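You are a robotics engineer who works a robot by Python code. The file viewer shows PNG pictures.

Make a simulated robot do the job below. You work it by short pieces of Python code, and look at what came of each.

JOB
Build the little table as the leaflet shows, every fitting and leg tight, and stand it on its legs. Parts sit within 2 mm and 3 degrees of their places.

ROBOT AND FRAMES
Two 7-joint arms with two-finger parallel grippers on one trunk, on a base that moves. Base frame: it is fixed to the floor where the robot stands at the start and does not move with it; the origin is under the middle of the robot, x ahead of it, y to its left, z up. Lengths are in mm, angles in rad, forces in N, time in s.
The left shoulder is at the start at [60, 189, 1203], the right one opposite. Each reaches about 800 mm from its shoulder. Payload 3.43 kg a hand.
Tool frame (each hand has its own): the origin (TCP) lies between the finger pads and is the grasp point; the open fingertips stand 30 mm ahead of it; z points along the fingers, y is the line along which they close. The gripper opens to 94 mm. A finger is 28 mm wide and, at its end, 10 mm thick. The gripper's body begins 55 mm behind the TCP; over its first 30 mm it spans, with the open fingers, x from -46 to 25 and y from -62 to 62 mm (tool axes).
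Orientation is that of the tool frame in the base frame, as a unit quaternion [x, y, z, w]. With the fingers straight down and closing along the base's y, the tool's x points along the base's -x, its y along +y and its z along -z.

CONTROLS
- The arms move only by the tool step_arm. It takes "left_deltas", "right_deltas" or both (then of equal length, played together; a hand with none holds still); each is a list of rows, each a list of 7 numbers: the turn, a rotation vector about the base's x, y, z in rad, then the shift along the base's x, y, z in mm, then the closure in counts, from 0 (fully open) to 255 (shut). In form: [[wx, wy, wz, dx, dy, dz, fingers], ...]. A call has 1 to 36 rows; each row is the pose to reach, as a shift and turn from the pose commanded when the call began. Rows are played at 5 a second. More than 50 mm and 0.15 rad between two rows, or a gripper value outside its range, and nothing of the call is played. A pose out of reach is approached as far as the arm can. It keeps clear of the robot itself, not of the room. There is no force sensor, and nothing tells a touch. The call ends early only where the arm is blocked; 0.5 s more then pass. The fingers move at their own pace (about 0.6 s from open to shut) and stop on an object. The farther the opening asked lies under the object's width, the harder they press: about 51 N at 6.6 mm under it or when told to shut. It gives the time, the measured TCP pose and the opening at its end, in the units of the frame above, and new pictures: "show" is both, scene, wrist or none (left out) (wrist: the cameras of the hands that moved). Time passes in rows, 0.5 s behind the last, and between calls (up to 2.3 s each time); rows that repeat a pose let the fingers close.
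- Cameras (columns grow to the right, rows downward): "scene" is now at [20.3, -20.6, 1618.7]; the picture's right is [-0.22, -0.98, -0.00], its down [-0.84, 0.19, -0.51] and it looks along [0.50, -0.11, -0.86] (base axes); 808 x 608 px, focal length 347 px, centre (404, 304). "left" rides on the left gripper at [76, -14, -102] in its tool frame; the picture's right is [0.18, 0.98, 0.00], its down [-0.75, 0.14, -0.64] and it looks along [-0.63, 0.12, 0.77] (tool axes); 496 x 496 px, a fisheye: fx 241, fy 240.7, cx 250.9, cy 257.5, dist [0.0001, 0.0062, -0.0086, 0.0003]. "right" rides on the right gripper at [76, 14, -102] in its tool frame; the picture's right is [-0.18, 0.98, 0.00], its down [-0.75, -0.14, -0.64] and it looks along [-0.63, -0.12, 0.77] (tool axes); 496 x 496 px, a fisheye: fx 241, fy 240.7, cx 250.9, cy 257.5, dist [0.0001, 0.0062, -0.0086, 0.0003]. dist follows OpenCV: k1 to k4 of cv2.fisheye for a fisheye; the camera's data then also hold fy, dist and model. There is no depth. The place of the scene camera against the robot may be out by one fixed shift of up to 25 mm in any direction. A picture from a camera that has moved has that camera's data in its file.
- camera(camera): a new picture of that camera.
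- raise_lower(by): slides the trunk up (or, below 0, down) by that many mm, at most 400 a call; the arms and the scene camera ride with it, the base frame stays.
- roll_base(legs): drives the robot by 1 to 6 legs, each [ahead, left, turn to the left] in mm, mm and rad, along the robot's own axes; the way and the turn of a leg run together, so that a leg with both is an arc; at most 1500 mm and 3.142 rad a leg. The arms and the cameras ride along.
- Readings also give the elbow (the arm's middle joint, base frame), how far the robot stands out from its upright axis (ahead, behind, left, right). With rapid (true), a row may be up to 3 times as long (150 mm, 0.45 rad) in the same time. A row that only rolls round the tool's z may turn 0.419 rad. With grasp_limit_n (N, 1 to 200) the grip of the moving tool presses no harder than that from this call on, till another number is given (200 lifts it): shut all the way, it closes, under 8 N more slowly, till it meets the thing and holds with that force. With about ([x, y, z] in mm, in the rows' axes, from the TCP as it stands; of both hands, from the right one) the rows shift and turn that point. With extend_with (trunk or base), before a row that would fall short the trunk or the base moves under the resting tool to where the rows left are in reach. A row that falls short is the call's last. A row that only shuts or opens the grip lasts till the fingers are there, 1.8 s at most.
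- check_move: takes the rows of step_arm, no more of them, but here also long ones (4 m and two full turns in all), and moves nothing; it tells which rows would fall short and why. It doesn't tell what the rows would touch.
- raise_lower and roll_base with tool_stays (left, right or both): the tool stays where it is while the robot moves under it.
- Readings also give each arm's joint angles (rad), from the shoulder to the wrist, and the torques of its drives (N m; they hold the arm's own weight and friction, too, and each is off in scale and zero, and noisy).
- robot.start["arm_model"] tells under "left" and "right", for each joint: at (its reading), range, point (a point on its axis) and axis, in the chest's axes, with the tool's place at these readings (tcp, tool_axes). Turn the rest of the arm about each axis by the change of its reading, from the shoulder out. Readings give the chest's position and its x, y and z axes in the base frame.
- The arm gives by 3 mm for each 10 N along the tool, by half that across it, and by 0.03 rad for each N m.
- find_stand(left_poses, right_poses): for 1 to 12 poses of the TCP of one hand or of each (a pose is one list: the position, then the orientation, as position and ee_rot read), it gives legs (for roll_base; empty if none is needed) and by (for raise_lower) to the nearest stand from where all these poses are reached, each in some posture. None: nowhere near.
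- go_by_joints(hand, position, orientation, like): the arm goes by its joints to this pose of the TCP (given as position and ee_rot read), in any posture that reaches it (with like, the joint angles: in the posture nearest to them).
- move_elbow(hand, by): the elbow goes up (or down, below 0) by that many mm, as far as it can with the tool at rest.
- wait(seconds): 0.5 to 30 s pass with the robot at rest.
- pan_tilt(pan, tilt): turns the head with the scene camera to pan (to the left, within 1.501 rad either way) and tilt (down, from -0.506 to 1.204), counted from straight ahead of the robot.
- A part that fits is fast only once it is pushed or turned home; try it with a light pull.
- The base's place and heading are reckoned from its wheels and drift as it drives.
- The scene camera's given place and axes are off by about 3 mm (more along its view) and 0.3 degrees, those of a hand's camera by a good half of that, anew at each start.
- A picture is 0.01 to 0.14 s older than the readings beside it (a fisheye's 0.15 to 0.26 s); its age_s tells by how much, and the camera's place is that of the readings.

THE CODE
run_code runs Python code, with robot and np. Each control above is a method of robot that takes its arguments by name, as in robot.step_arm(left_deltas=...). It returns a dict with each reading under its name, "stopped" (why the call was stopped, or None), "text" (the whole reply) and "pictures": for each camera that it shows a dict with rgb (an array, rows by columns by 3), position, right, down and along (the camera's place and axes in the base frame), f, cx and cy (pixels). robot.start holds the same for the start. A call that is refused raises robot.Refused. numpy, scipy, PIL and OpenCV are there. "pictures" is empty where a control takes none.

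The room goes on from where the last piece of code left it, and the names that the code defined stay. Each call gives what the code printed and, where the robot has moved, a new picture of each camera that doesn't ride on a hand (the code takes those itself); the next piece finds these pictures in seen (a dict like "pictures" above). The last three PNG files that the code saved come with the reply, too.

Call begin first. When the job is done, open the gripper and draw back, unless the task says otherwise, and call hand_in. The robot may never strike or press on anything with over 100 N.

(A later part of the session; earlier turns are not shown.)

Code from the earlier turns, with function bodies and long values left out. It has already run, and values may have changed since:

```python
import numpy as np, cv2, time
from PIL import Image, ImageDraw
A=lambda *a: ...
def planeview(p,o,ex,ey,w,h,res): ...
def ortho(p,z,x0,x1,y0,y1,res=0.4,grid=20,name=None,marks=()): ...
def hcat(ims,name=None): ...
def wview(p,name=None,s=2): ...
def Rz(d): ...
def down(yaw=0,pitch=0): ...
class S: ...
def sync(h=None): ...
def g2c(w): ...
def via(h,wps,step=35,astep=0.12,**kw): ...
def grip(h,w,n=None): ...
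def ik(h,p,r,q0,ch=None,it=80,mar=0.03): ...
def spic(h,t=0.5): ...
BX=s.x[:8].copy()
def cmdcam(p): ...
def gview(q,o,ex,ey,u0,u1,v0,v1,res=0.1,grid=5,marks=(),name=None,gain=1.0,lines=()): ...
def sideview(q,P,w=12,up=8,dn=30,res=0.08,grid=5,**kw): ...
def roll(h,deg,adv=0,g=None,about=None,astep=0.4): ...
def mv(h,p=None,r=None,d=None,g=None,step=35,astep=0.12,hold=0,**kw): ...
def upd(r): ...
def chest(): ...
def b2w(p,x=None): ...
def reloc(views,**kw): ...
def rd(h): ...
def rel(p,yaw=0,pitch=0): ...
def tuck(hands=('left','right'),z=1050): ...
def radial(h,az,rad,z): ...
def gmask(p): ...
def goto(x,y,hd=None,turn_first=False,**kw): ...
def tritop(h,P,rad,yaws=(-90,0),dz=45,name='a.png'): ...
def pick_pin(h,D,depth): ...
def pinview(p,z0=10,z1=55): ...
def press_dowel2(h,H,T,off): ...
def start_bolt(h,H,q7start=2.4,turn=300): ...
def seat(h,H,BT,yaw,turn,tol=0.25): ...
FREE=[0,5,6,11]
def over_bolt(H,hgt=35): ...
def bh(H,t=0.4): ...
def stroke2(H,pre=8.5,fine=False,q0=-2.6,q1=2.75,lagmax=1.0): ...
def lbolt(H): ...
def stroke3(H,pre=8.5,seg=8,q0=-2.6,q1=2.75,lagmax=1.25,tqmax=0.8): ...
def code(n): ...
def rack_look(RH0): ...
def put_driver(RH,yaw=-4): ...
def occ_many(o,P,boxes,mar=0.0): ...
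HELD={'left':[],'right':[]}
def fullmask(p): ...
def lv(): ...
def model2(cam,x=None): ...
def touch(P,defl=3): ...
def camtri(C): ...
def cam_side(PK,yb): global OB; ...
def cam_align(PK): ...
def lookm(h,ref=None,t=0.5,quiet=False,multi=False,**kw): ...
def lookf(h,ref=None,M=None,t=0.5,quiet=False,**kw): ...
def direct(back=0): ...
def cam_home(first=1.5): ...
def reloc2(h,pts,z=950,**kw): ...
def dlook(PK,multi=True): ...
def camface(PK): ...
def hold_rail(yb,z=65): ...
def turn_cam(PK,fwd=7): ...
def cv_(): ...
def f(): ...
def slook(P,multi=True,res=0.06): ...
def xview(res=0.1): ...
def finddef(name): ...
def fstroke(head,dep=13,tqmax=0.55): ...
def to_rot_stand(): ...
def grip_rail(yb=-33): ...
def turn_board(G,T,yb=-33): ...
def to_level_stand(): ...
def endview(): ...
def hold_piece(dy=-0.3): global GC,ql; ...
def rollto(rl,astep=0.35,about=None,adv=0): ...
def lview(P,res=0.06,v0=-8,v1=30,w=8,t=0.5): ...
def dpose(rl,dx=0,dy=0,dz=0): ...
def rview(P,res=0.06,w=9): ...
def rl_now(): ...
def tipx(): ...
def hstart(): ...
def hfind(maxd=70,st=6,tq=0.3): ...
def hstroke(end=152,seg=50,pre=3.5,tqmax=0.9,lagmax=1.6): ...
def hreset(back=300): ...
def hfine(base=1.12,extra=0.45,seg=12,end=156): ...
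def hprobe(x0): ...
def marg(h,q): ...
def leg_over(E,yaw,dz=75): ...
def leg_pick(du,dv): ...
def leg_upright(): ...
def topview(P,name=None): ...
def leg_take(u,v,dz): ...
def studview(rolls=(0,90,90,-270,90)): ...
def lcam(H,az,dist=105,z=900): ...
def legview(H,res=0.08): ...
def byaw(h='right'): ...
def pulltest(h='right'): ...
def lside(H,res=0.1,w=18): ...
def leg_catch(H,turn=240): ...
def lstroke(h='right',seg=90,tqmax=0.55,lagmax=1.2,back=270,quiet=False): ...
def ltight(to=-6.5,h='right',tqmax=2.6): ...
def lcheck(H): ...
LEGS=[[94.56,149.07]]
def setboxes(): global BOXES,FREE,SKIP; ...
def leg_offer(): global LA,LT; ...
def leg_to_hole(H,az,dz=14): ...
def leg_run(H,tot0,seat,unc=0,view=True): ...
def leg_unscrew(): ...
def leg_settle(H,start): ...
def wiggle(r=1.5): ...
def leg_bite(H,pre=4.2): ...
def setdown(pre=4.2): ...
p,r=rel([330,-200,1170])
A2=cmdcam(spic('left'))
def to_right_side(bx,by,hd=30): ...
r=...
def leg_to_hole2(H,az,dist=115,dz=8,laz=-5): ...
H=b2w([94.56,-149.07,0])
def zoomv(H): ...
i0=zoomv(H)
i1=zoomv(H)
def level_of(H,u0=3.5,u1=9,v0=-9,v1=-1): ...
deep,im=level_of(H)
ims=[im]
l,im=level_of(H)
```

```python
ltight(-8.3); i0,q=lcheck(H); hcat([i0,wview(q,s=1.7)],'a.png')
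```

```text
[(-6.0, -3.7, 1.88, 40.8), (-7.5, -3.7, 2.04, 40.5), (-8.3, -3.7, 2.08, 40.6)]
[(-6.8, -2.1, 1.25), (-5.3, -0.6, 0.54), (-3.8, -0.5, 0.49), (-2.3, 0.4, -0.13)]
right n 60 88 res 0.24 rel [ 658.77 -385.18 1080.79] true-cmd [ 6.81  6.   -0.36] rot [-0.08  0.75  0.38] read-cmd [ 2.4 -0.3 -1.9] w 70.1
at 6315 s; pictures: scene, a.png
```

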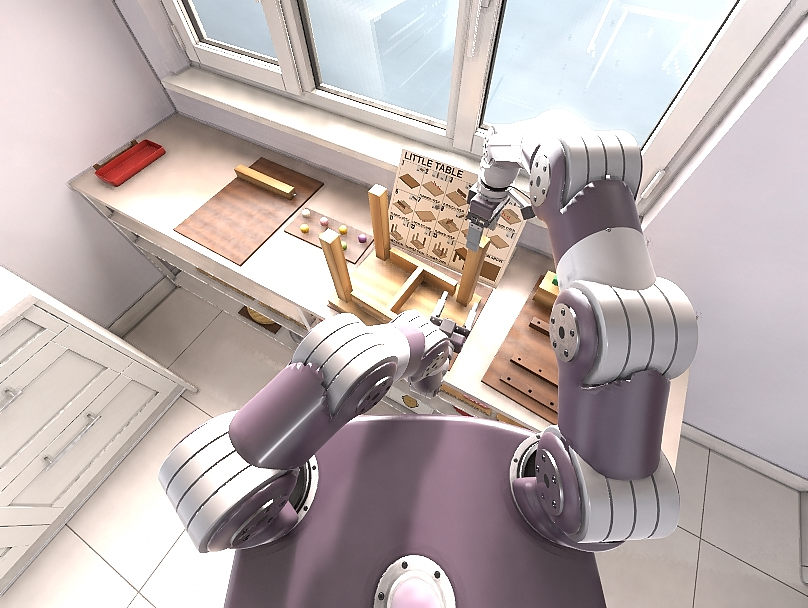

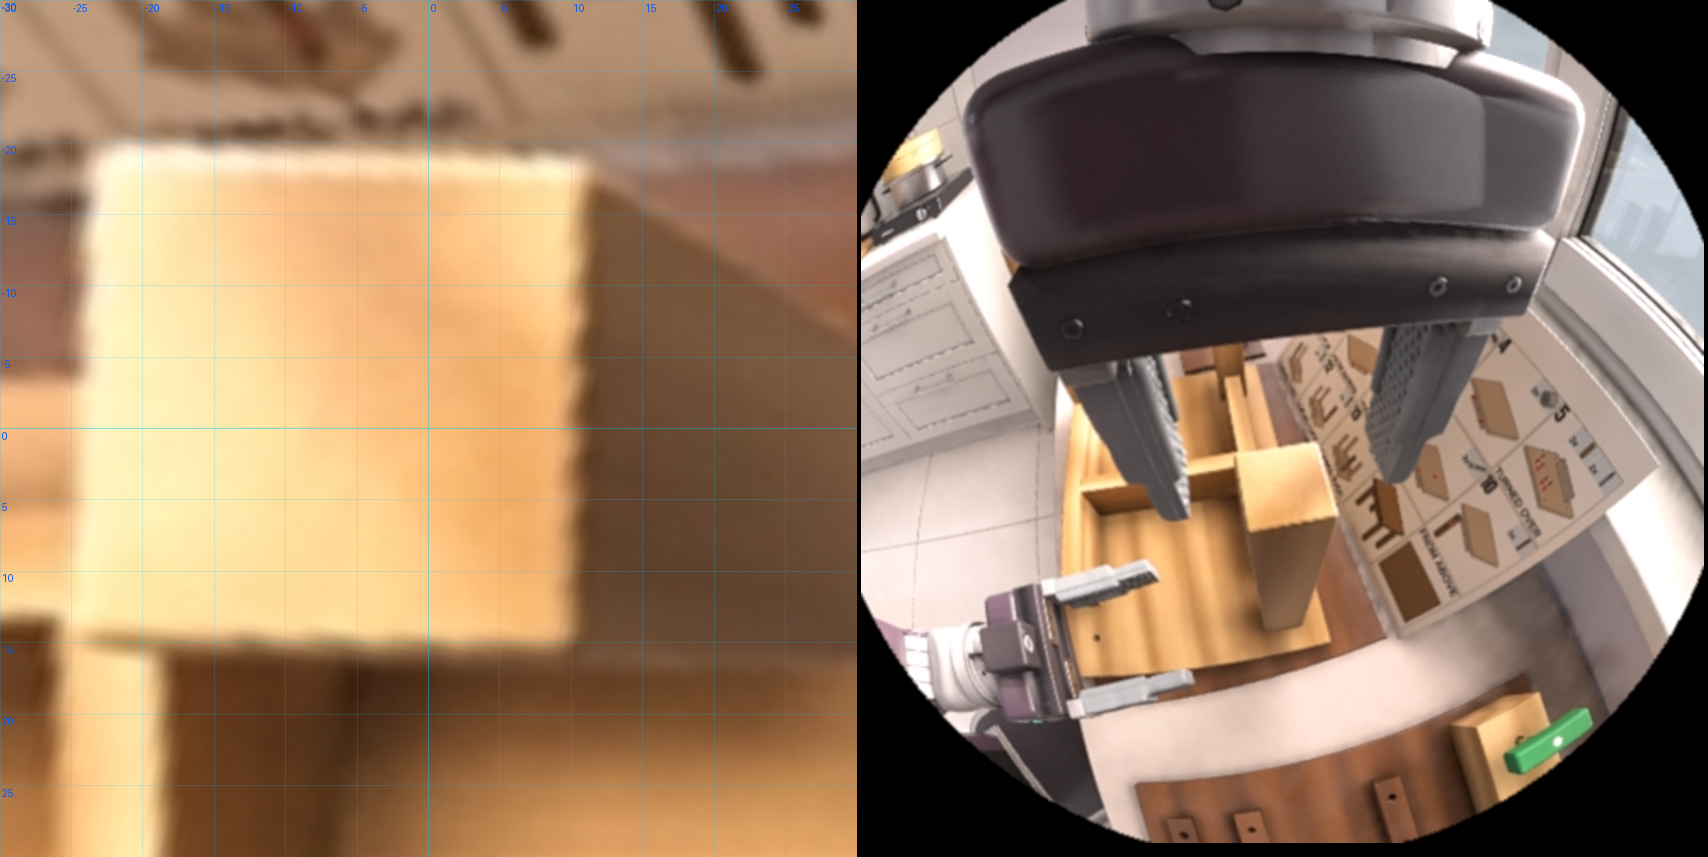

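```python
LEGS.append([94.56,-149.07]); setboxes(); print(FREE)
def left_home(az=-5):
    mv('left',d=S.cr['left'].apply([0,0,-50])+A(0,0,90))
    via('left',[(radial('left',az,460,1020),down(az,80))],step=25,astep=0.1)
    for pit,rad in((50,430),(25,400),(0,370)): mv('left',radial('left',az,rad,1040),down(az,pit),astep=0.1)
    print(S.q['left'].round(2))
mv('right',[S.cp['right'][0],S.cp['right'][1],1115]); left_home()
p,r=rel([360,-200,1130]); mv('right',p,r,astep=0.14); upd(robot.raise_lower(by=1310-chest()[0][2])); sync(); tuck(('left',),1130)
goto(-20,-500,0); goto(-20,170,0); goto(128,285,0)
p,r=rel([340,-150,1190]); mv('right',p,r); upd(robot.raise_lower(by=1205-chest()[0][2])); sync(); print(S.cp)
mv('left',[690,430,910],down(90,0),astep=0.14,g=g2c(52)); A2=cmdcam(spic('left')); ortho(A2,787,640,800,280,480,0.25,20,'a.png'); print(S.q['left'])
```

```text
[11]
TEXT: ['right hand out of reach, approached as far as the arm can: row 1 (row 1: joint 6 at its end (1 is at the shoulder); short by 12.0 mm and 0.0 rad)']
right pos [ 652.498 -391.199 1101.823] err [  0.531  -0.017 -13.177] rerr(deg) [0.1 0.1 0.1] w 70.1 q [-0.06  0.8   0.25  1.11  0.    0.97 -0.88] tq [  0.7 -17.5  -8.4  -4.7  -0.3  -0.    0.1] t 6315.5
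Traceback (most recent call last):
  File "code378", line 7, in <module>
    mv('right',[S.cp['right'][0],S.cp['right'][1],1115]); left_home()
    ~~^^^^^^^^^^^^^^^^^^^^^^^^^^^^^^^^^^^^^^^^^^^^^^^^^^
  File "code49", line 11, in mv
    return play({h:ps},**kw)
  File "code89", line 6, in play
    if not ok and not soft: raise Halt('move failed')
                            ^^^^^^^^^^^^^^^^^^^^^^^^^
Halt: move failed
at 6316 s; pictures: scene
```

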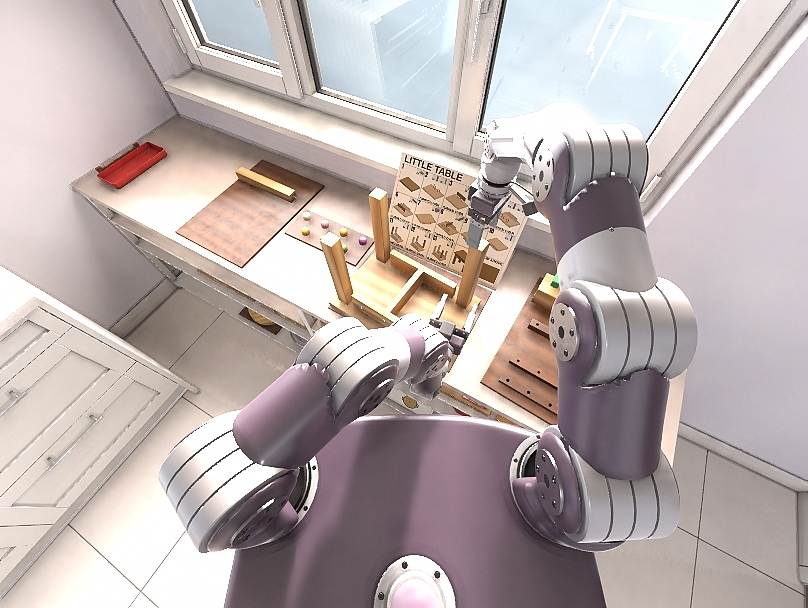

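```python
upd(robot.raise_lower(by=1312-chest()[0][2])); sync(); print(S.cp)
p,r=rel([400,-230,1150]); mv('right',p,r,astep=0.14)
mv('left',d=[0,0,-40]); left_home()
p,r=rel([360,-200,1140]); mv('right',p,r,astep=0.14); tuck(('left',),1130)
goto(-20,-500,0); goto(-20,170,0); goto(128,285,0)
p,r=rel([340,-150,1190]); mv('right',p,r); upd(robot.raise_lower(by=1205-chest()[0][2])); sync(); print(S.cp)
mv('left',[690,430,910],down(90,0),astep=0.14,g=g2c(52)); A2=cmdcam(spic('left')); ortho(A2,787,640,800,280,480,0.25,20,'a.png'); print(S.q['left'])
```

```text
{'left': array([ 542.426, -406.446,  937.423]), 'right': array([ 651.917, -390.707, 1138.723])}
[-0.64  0.78  0.2   1.89 -0.01  0.26  0.01]
base [ -19.489 -501.408   -0.041] chest [-272.4, -441.3, 1328.9]
base [-23.116 166.036  -0.01 ] chest [34.3, 152.9, 1327.2]
base [126.801 284.248  -0.002] chest [219.3, 184.9, 1327.8]
{'left': array([ 484.051,  484.514, 1008.523]), 'right': array([ 466.335,  134.55 , 1068.423])}
[-0.084  1.138  0.052  1.244 -0.002  0.709  1.656]
at 6346 s; pictures: scene, a.png
```

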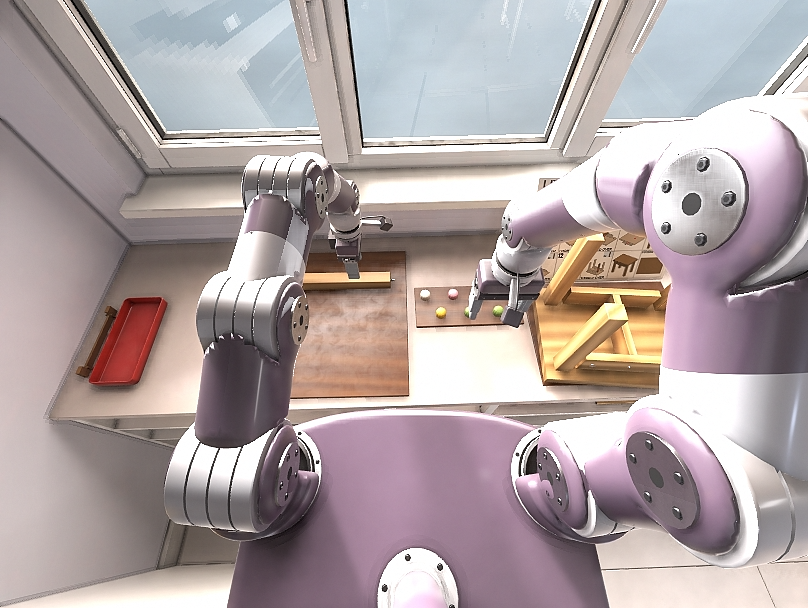

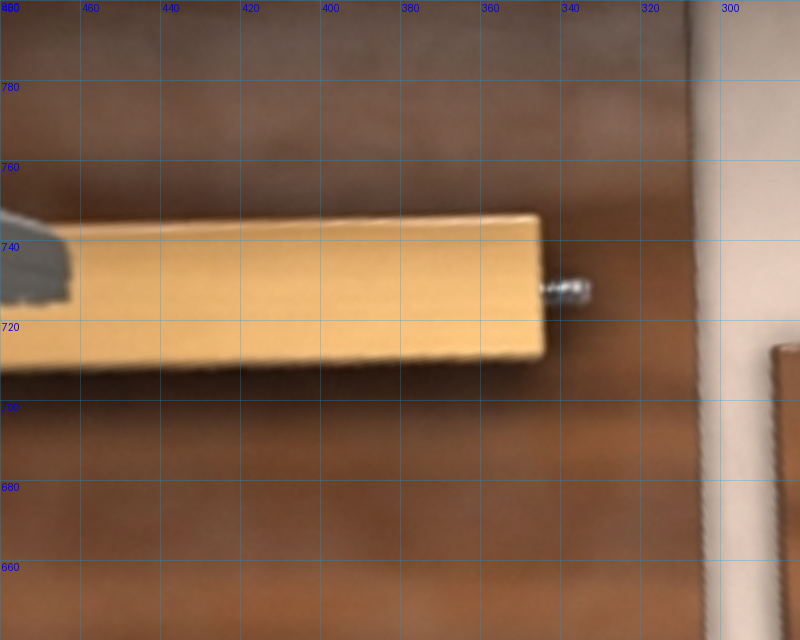

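```python
for z in(783,862,940):
    q,e,a=ik('left',(725.5,464,z),down(91.3,0),S.q['left']); print(z,q.round(2),round(e,1),round(a,1))
q=leg_over(A(728.4,344.4),91.35); print(S.q['left'])
```

```text
783 [-0.02  1.69 -0.06  0.67 -0.    0.84  1.61] 0.0 0.0
862 [-0.02  1.39 -0.    0.94 -0.    0.81  1.62] 0.0 0.0
940 [-0.02  1.2  -0.01  1.07 -0.    0.88  1.62] 0.0 0.0
[-0.014  1.393 -0.01   0.948  0.     0.808  1.609]
at 6349 s; pictures: scene, a.png
```

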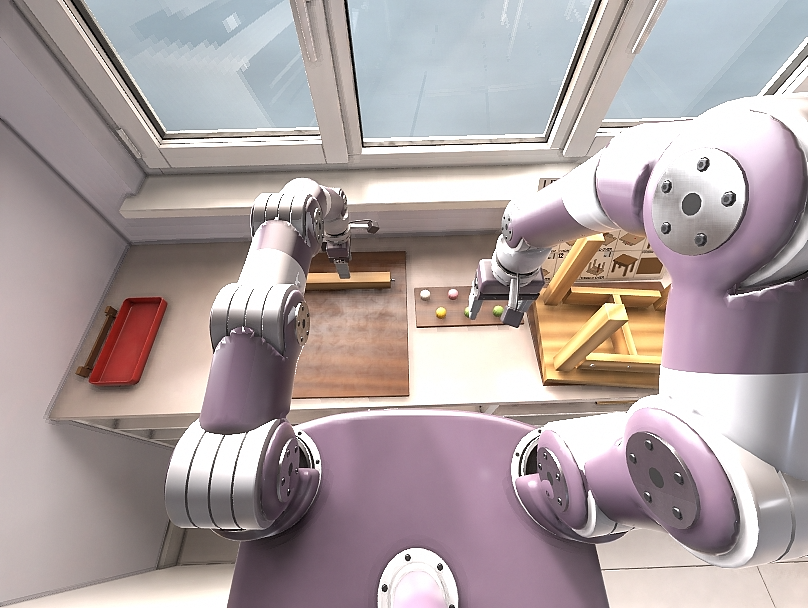

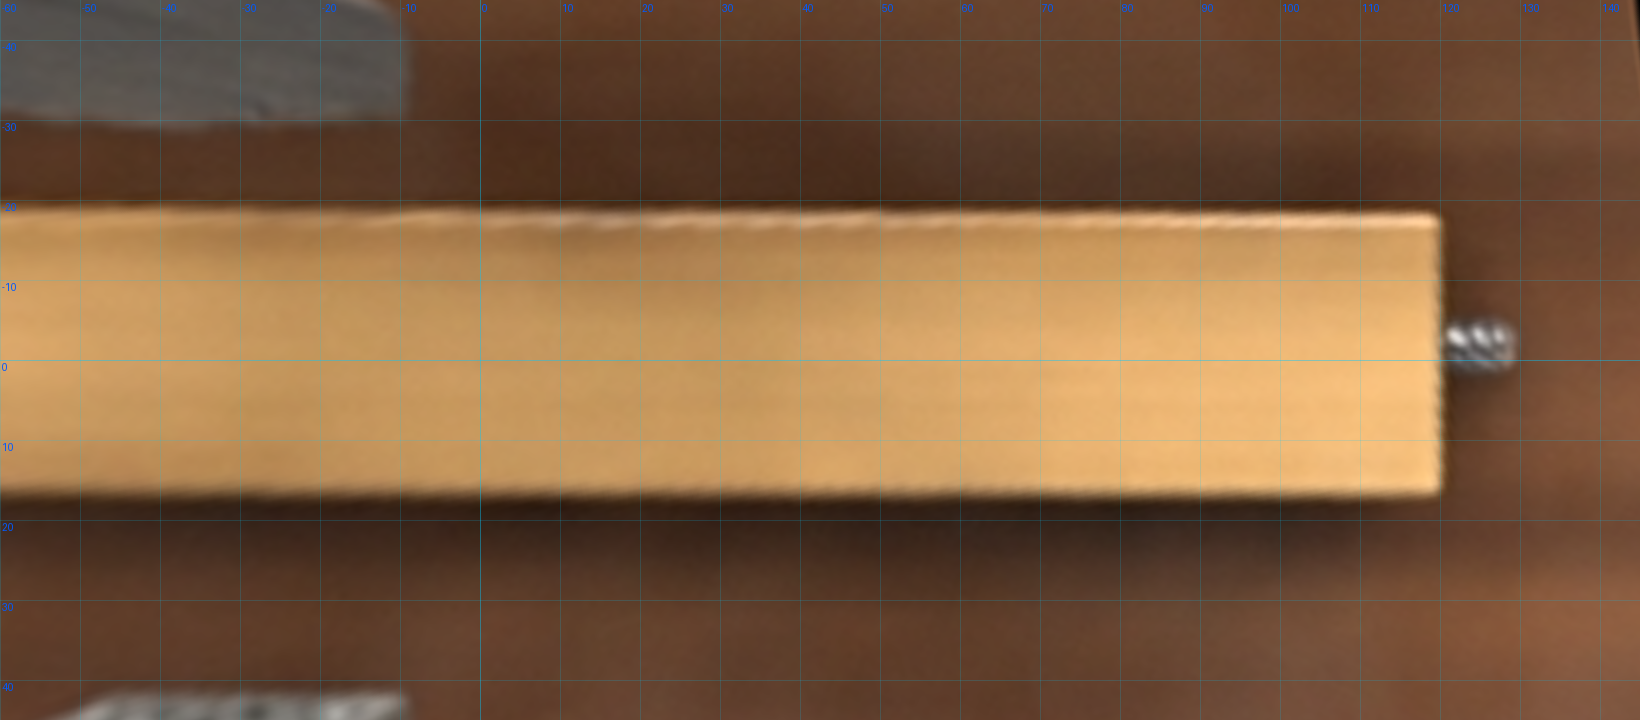

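```python
leg_pick(0.1,-0.9); mv('left',d=[-160,0,10]); leg_offer()
```

```text
dev(tool) [ 1.1 -1.1  1. ] tq7 0.03 lag 0.0 q7 1.61
w 40.2 dev(tool) [ 1.2 -0.8  1.1] tq7 -0.05 lag -0.1 q7 1.61
40.2
[-0.16  0.55  0.37  2.01 -0.02 -0.23  0.02]
[-0.16  0.74  0.53  1.92 -0.   -0.92 -0.  ]
[-0.17  1.05  0.65  1.61 -0.   -1.48  0.  ]
[ 0.09  1.39  0.68  1.29 -0.88 -1.71 -0.16]
at 6377 s; pictures: scene, a.png
```

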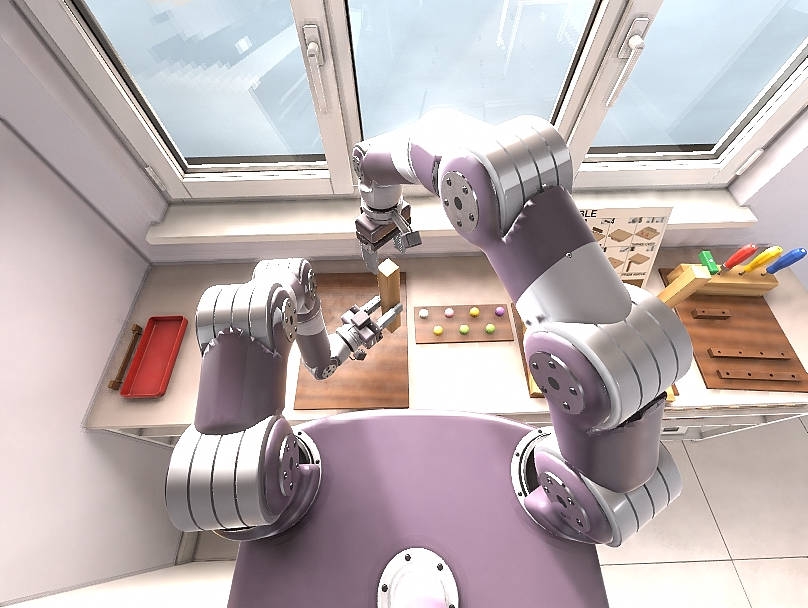

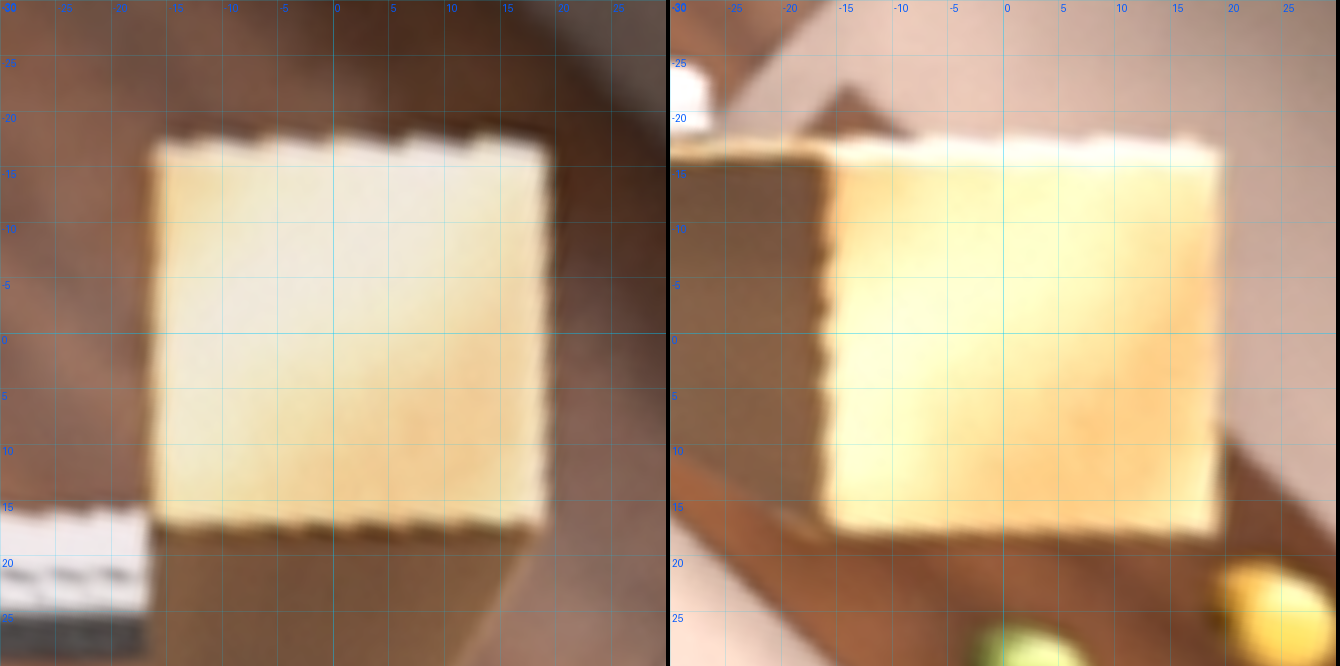

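```python
leg_take(1.6,0.1,0); mv('left',d=[0,0,-75]); studview((0,90,90,-270)); Image.open('a.png').save('b.png')
to_right_side(-50,-535)
vs=[]
for P,r in ((A(460,-400,1115),down(20,0)),(A(470,-350,1115),down(50,0))):
    mv('right',P,r); vs.append(spic('right'))
reloc(vs); T,R,q=lookm('right',multi=True,dbg='a.png')
```

```text
dev(tool) [-0.3 -1.5  0.8] tq7 0.08 lag -0.2 q7 -0.26
w 40.1 dev(tool) [-0.1 -1.   0.6] tq7 0.09 lag -0.2 q7 -0.26 dev(tool) [-0.1 -0.3  0.7] tq7 0.02 lag -0.2 q7 -0.16
dev(tool) [-0.8  0.8  1.4] tq7 0.04 lag -0.3 q7 -0.26 {'left': 69.8, 'right': 40.1}
left [ 0.01  0.71  0.24  1.76 -0.01  0.43  0.  ]
base [-33.908 171.724  -0.01 ] chest [33.1, 157.9, 1314.8]
base [ -30.731 -487.584   -0.012] chest [-272.4, -426.1, 1314.9]
base [ -43.238 -534.715    0.548] chest [-310.8, -455.4, 1314.6]
{'left': array([ 161.092, -176.471, 1121.323]), 'right': array([ 352.768, -526.614, 1128.223])}
coarse [  0.4  -3.  -28.   -5. ]
[[-5.89  3.26  0.68  2.57  1.   32.  ]
 [-5.15  4.96 -0.26  2.42  1.   31.  ]]
drift [ -8.52 -23.89   0.21  -2.5 ] base [ -22.287 -536.93     0.571]
right n 65 97 res 0.24 rel [ 482.19 -333.13 1117.34] true-cmd [-0.2  -3.16  2.55] rot [ 0.38 -0.02  0.06] read-cmd [-0.1 -0.6  1.5] w 40.1
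at 6422 s; pictures: scene, b.png, a.png
```

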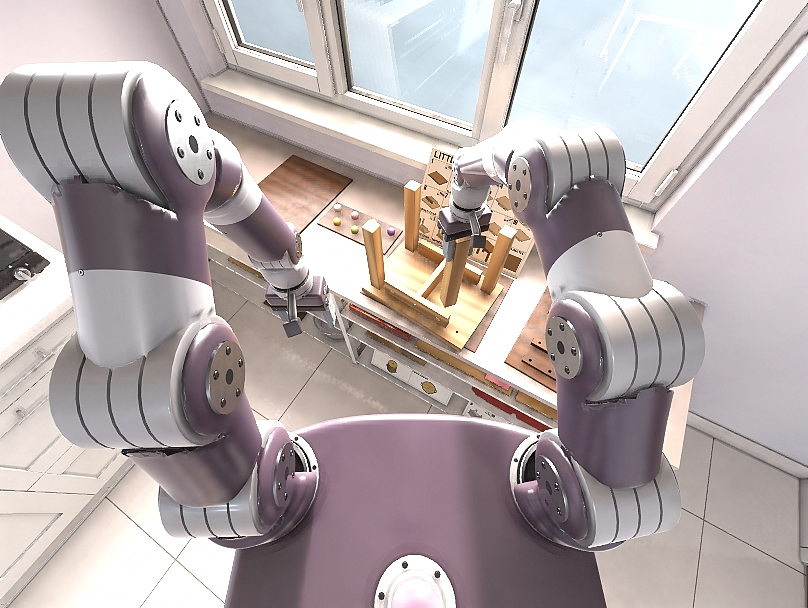

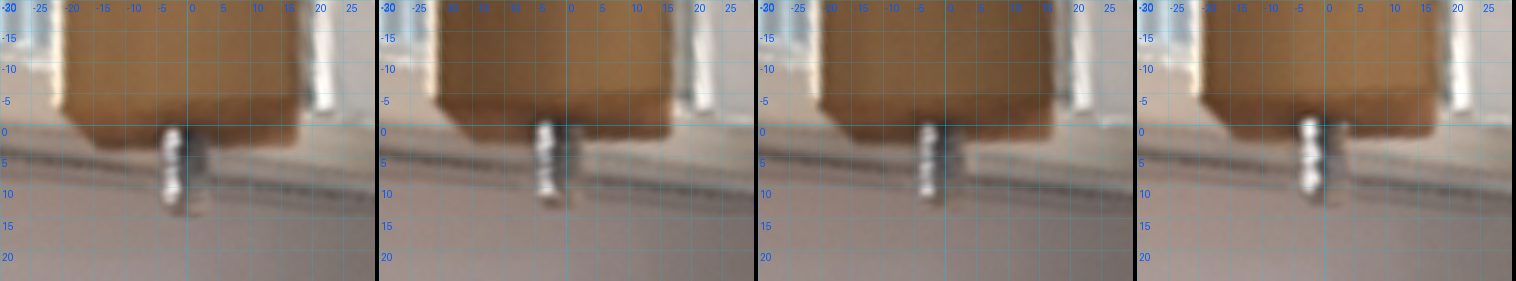

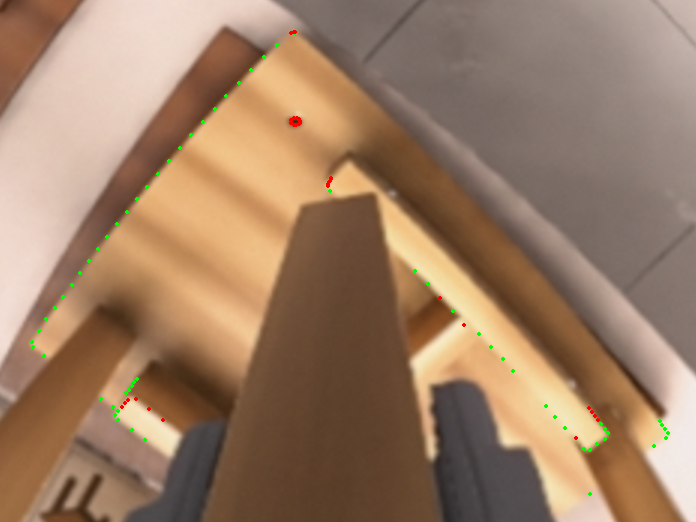

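```python
S.lr=370; H=b2w([-94.56,-149.07,0]); print(H); leg_to_hole2(H,8,laz=-8)
```

```text
[ 467.588 -384.336  775.5  ]
[ -0.8  -0.2 -14. ] [-0.4   0.58 -0.23]
left [-0.7   0.47  1.48  1.22 -0.01 -1.42  0.  ]
[-0.92  1.39  0.81  1.15  0.5  -1.76  0.1 ]
tip [ 0.46 -1.3   9.01] tilt [-0.95  1.19 -0.34] 51 dev(tool) [-0.9 -2.7  0.5] tq7 0.05 lag 0.1 q7 -0.85
-0.846
11.5 -2.611
tip [ 0.34 -2.28  4.64] tilt [-0.17 -0.11  0.1 ] 113 dev(tool) [ 2.3 -0.3  0.1] tq7 0.07 lag -0.3 q7 -2.61
at 6442 s; pictures: scene, a.png
```

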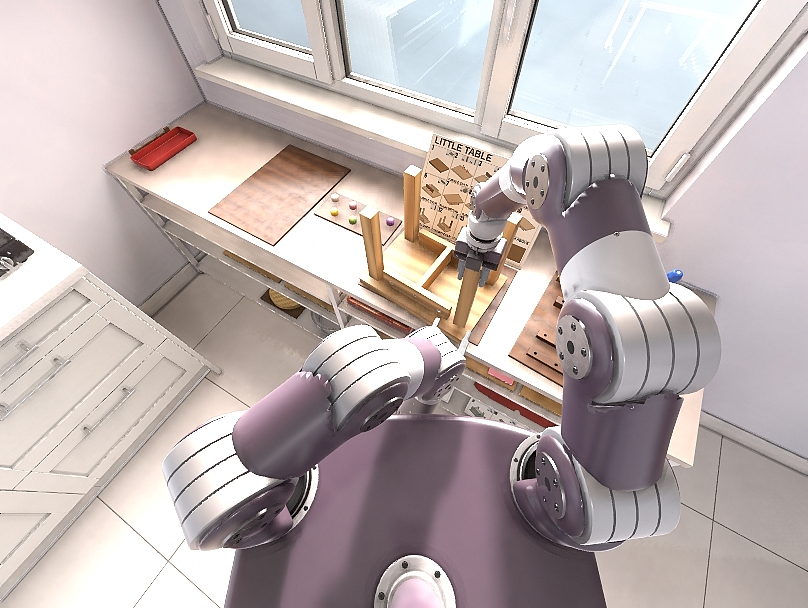

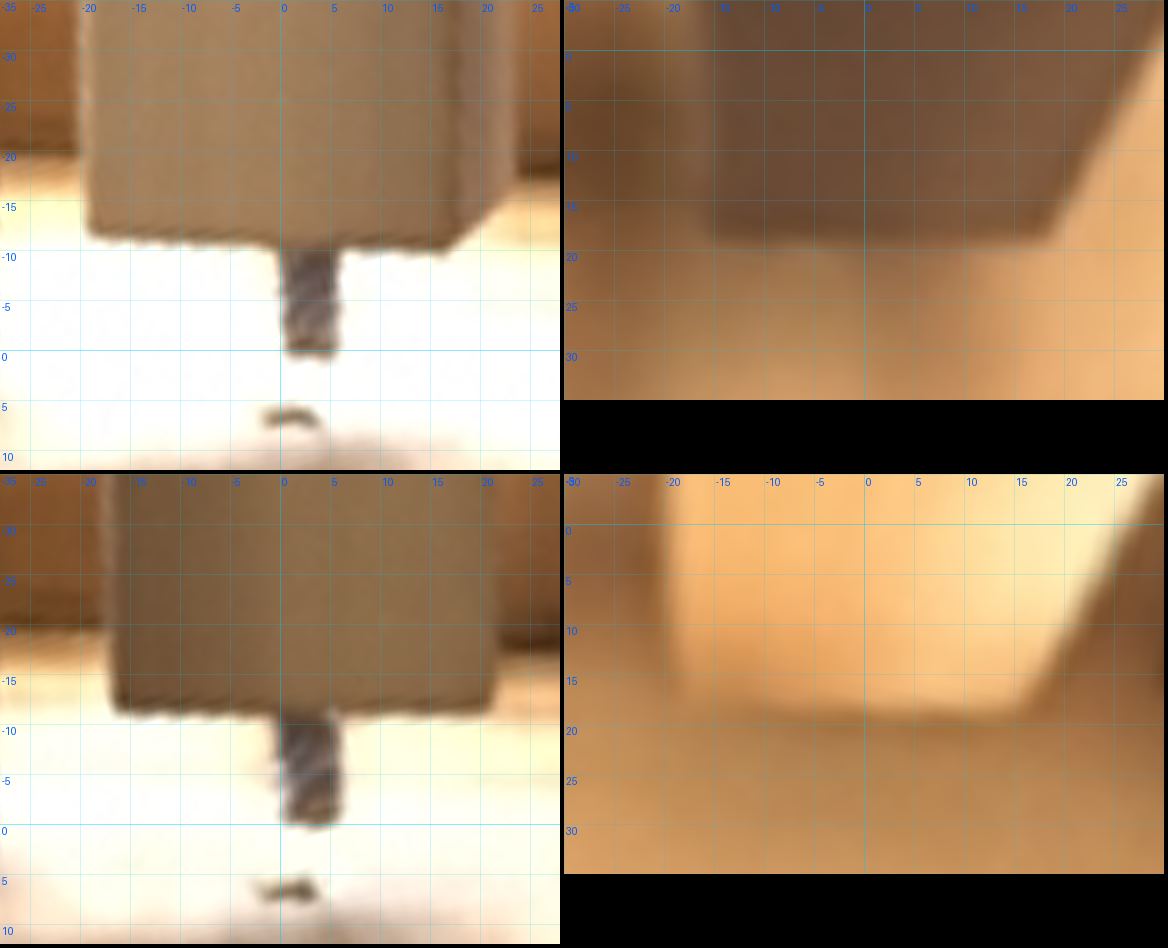

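```python
roll('right',-0.5); mv('right',d=[-1.0,1.8,-3],step=2); ims=[zoomv(H)]; setdown()
deep,im=level_of(H,6,12,-9,-1); print('first',deep); ims.append(im); ls=[deep]
for k in range(2):
    mv('right',d=[0,0,9],step=3); mv('right',d=[-0.08,0.4,0]); mv('right',d=[0,0,-9],step=2); l,im=level_of(H,6,12,-9,-1); ims.append(im); print(k,round(l,2),rd('right'))
    if deep-l>0.35: break
hcat(ims[-4:],'a.png')
```

```text
d0 0.1 dev(tool) [ 0.6 -2.5 -4.3] tq7 0.09 lag 0.0 q7 -2.61
first -2.6094599252265134
0 -2.18 dev(tool) [ 0.4 -0.7 -3. ] tq7 0.08 lag 0.0 q7 -2.61
1 -2.21 dev(tool) [ 0.3 -1.5 -2.9] tq7 0.08 lag 0.0 q7 -2.60
at 6453 s; pictures: scene, a.png
```

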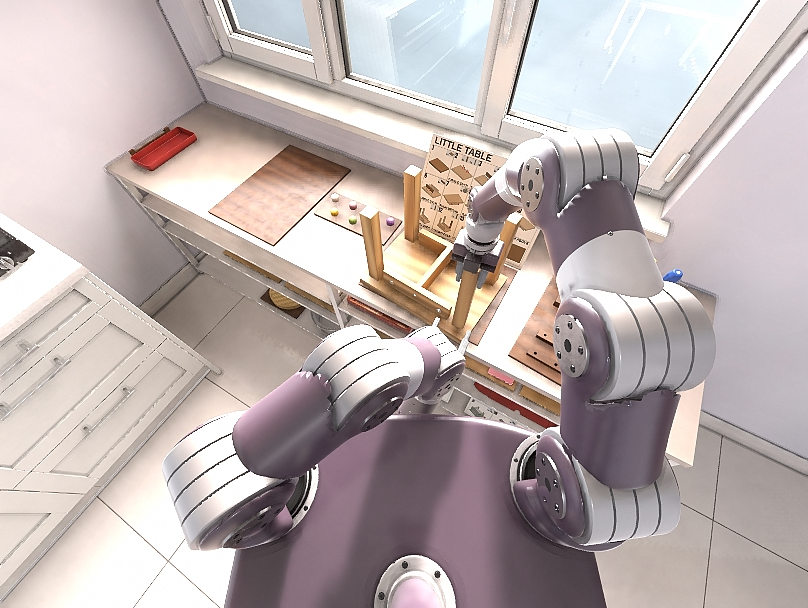

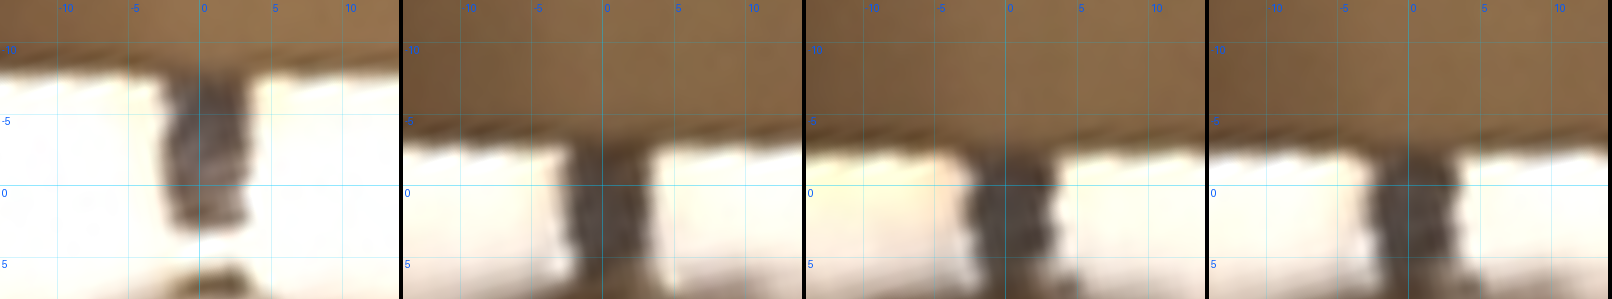

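```python
deep=-2.2; ims=[]
for k in range(6):
    mv('right',d=[0,0,9],step=3); mv('right',d=[-0.06,0.3,0]); mv('right',d=[0,0,-9],step=2); l,im=level_of(H,6,12,-9,-0.5); ims.append(im); print(k,round(deep-l,2),rd('right'))
    if deep-l>0.42: break
hcat(ims[-4:],'a.png')
```

```text
0 0.09 dev(tool) [ 1.5 -0.9 -3.6] tq7 0.07 lag -0.1 q7 -2.61
1 1.61 dev(tool) [ 1.8 -1.6 -5.2] tq7 0.08 lag 0.0 q7 -2.61
at 6458 s; pictures: scene, a.png
```

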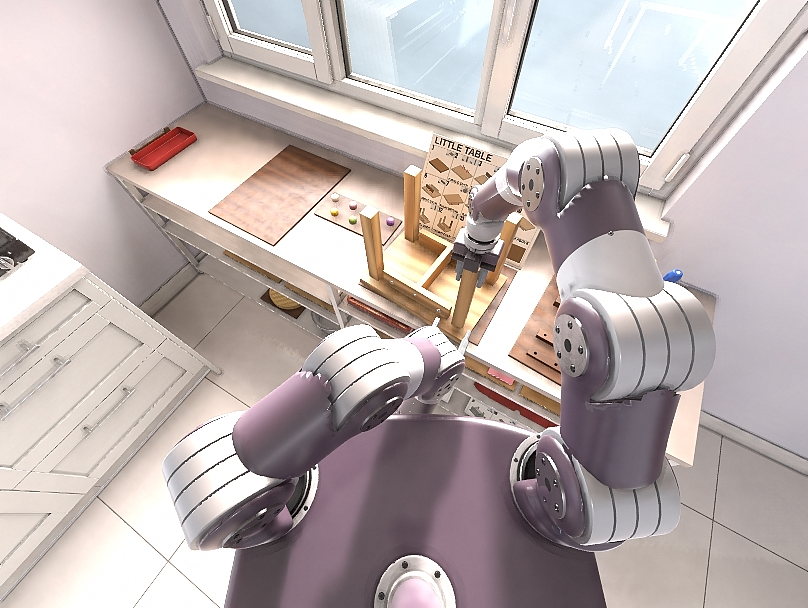

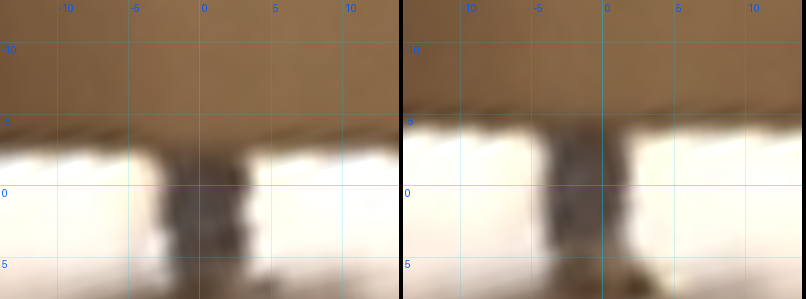

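```python
e=1.61; ims=[]
for k in range(14):
    s_=-0.2 if e>0.75 else 0.15
    mv('right',d=[0,0,9],step=3); mv('right',d=[-0.2*s_,s_,0]); mv('right',d=[0,0,-9],step=2); l,im=level_of(H,6,12,-9,-0.5); ims.append(im); e=deep-l; print(k,round(e,2),end=' | ')
    if 0.42<e<0.75: break
hcat(ims[-4:],'a.png')
if 0.42<e<0.75:
    mv('right',d=[0.06,-0.3,-0.4]); turn=leg_bite(H,4.4)
    if turn: print(leg_run(H,turn,3330,150))
```

```text
0 1.58 | 1 -0.34 | 2 0.1 | 3 1.6 | 4 -0.07 | 5 -0.61 | 6 1.62 | 7 1.6 | 8 1.42 | 9 -0.07 | 10 -0.06 | 11 -0.54 | 12 -0.07 | 13 -0.59 |
at 6501 s; pictures: scene, a.png
```

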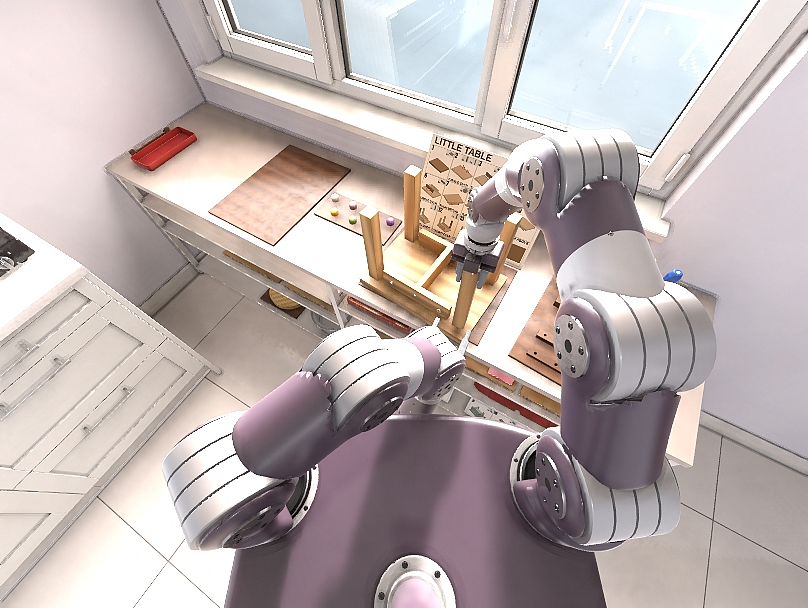

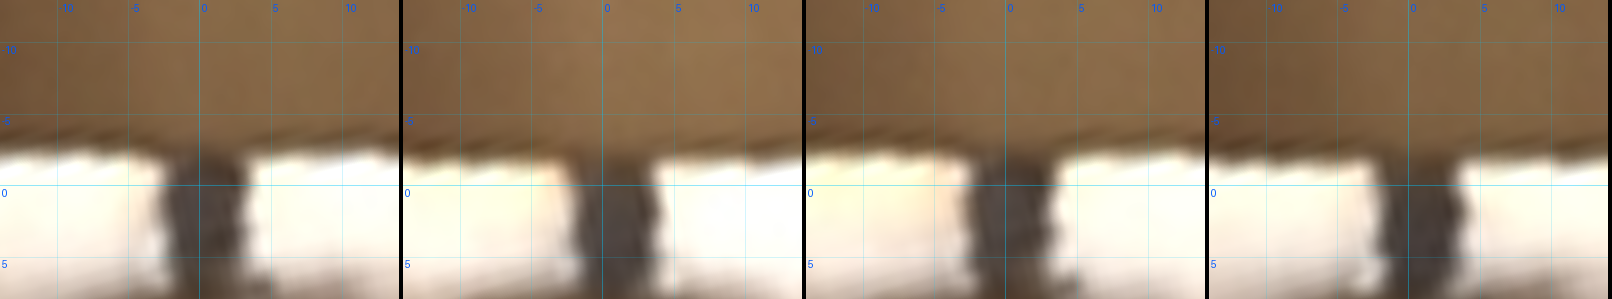

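```python
deep=-1.62; e=0; ims=[]
for k in range(10):
    s_=-0.2 if e>0.8 else (0.12 if k else 0)
    mv('right',d=[0,0,9],step=3); mv('right',d=[-0.2*s_,s_,0]); mv('right',d=[0,0,-9],step=2); l,im=level_of(H,6,12,-9,-0.0); ims.append(im); e=deep-l; print(k,round(e,2),end=' | ')
    if 0.42<e<0.8: break
hcat(ims[-4:],'a.png')
if 0.42<e<0.8:
    mv('right',d=[0.05,-0.25,-0.8]); turn=leg_bite(H,4.4)
    if turn: print(leg_run(H,turn,3330,150))
```

```text
0 2.06 | 1 0.69 | dev(tool) [ 1.   0.3 -4.1] tq7 0.10 lag -0.3 q7 2.62
pull -4.0
299 True
39.8 tot 569 yaw -17.0 [(-0.1, 0.06), (-0.0, 0.02)] [-0.2 -0.6 -0.2]
40.0 tot 1649 yaw -17.0 [(0.2, 0.1), (0.1, 0.02)] [-0.6  0.5  0.5]
40.0 tot 2729 yaw -17.0 [(0.1, 0.09), (0.1, 0.11)] [-1.2  0.9 -0.4]
40.2 tot 3341 yaw 1.0 [(-0.2, 0.11), (-0.0, 0.08), (-1.6, 0.98)] [ 0.5 -1.3 -0.2]
1
at 6645 s; pictures: scene, a.png, b.png
```

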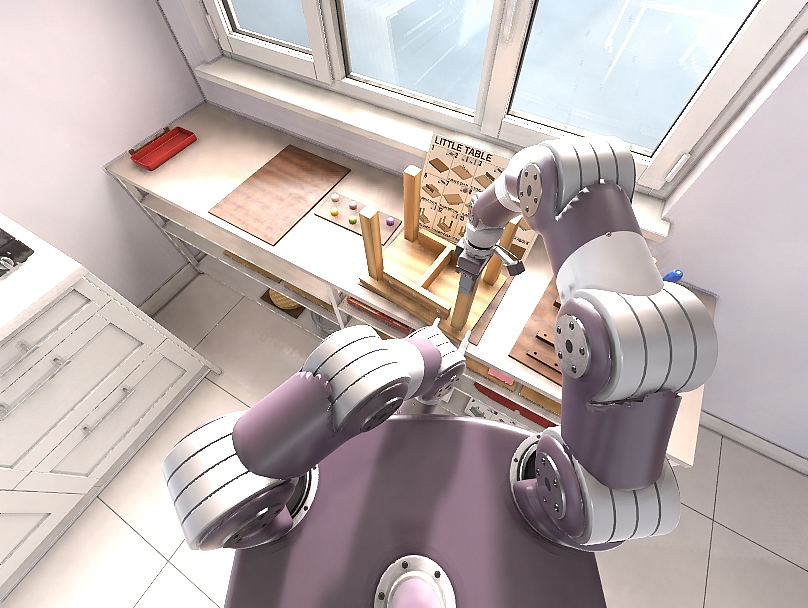

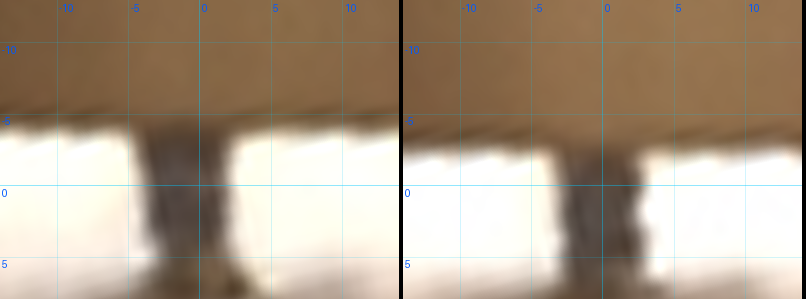

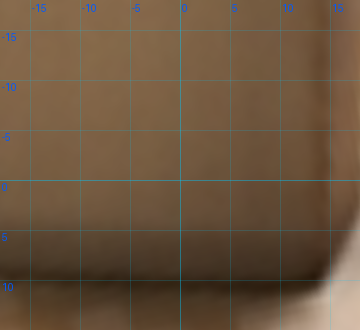

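```python
ltight(-8.3); grip('right',70); mv('right',d=[0,0,70],step=15); HELD['right']=[]
upd(robot.raise_lower(by=1310-chest()[0][2])); sync(); mv('left',d=[0,0,-30]); left_home(-8)
LEGS.append([-94.56,-149.07]); setboxes(); print(FREE,S.cp)
```

```text
[(-0.5, -2.3, 1.3, 40.2), (-2.0, -2.6, 1.41, 40.2), (-3.5, -3.1, 1.67, 40.2), (-5.0, -3.5, 1.88, 40.2), (-6.5, -3.8, 1.97, 40.3), (-8.0, -3.6, 2.03, 40.6), (-8.3, -3.9, 1.96, 40.6)]
[(-6.8, -2.1, 1.27), (-5.3, -0.7, 0.5), (-3.8, -0.5, 0.38), (-2.3, 0.3, -0.25), (-0.8, 1.3, -0.69), (0.7, 2.4, -1.18), (2.2, 3.0, -1.7), (3.7, 3.6, -1.87)]
STOPPED: stopped in row 1 (left hand): the arm was blocked (arm near the robot's body); the commanded pose is now the measured one
TEXT: ["stopped in row 1 (left hand): the arm was blocked (arm near the robot's body); the commanded pose is now the measured one"]
left pos [ 355.285 -398.83   942.413] err [ 1.205 -0.932 26.7  ] rerr(deg) [0.1 0.1 0.3] w 69.8 q [-0.92  1.43  0.72  1.22  0.5  -1.78  0.11] tq [ 0.1 -9.1 -3.2 -1.5  0.  -1.1  0. ] t 6657.4
Traceback (most recent call last):
  File "code388", line 2, in <module>
    upd(robot.raise_lower(by=1310-chest()[0][2])); sync(); mv('left',d=[0,0,-30]); left_home(-8)
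                                                           ~~^^^^^^^^^^^^^^^^^^^^
  File "code49", line 11, in mv
    return play({h:ps},**kw)
  File "code89", line 6, in play
    if not ok and not soft: raise Halt('move failed')
                            ^^^^^^^^^^^^^^^^^^^^^^^^^
Halt: move failed
at 6657 s; pictures: scene
```

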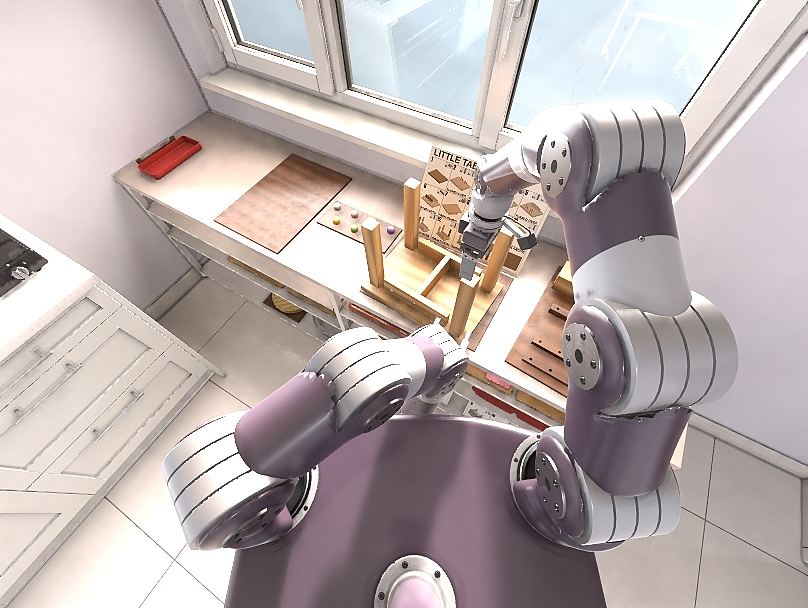

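```python
mv('left',d=[-10,35,70],step=15)
via('left',[(radial('left',0,440,1040),down(0,80))],step=20,astep=0.1)
for pit,rad in((50,410),(25,380),(0,340)): mv('left',radial('left',0,rad,1050),down(0,pit),astep=0.1)
print(S.q['left'].round(2),S.cp)
LEGS.append([-94.56,-149.07]) if len(LEGS)<4 else None; setboxes()
mv('right',[S.cp['right'][0],S.cp['right'][1],1085],step=15); T,R,q=lookm('right',multi=True); Rb=Rz(BX[3])
i0=gview(q,H+A(0,0,269.5),Rb.apply([0,-1,0]),Rb.apply([-1,0,0]),-30,30,-30,30,0.07,5); hcat([i0,wview(q,s=1.7)],'a.png'); print(byaw(),H)
```

```text
[-0.57  0.59  0.32  1.98  0.    0.25 -0.01] {'left': array([ 260.831, -341.959, 1050.   ]), 'right': array([ 465.422, -381.867, 1122.713])}
right n 77 95 res 0.20 rel [ 466.02 -381.65 1089.14] true-cmd [0.6  0.22 4.14] rot [-0.21 -0.14  0.07] read-cmd [1.6 2.  2.8] w 70.3
3.7268606963085915 [ 467.588 -384.336  775.5  ]
at 6666 s; pictures: scene, a.png
```

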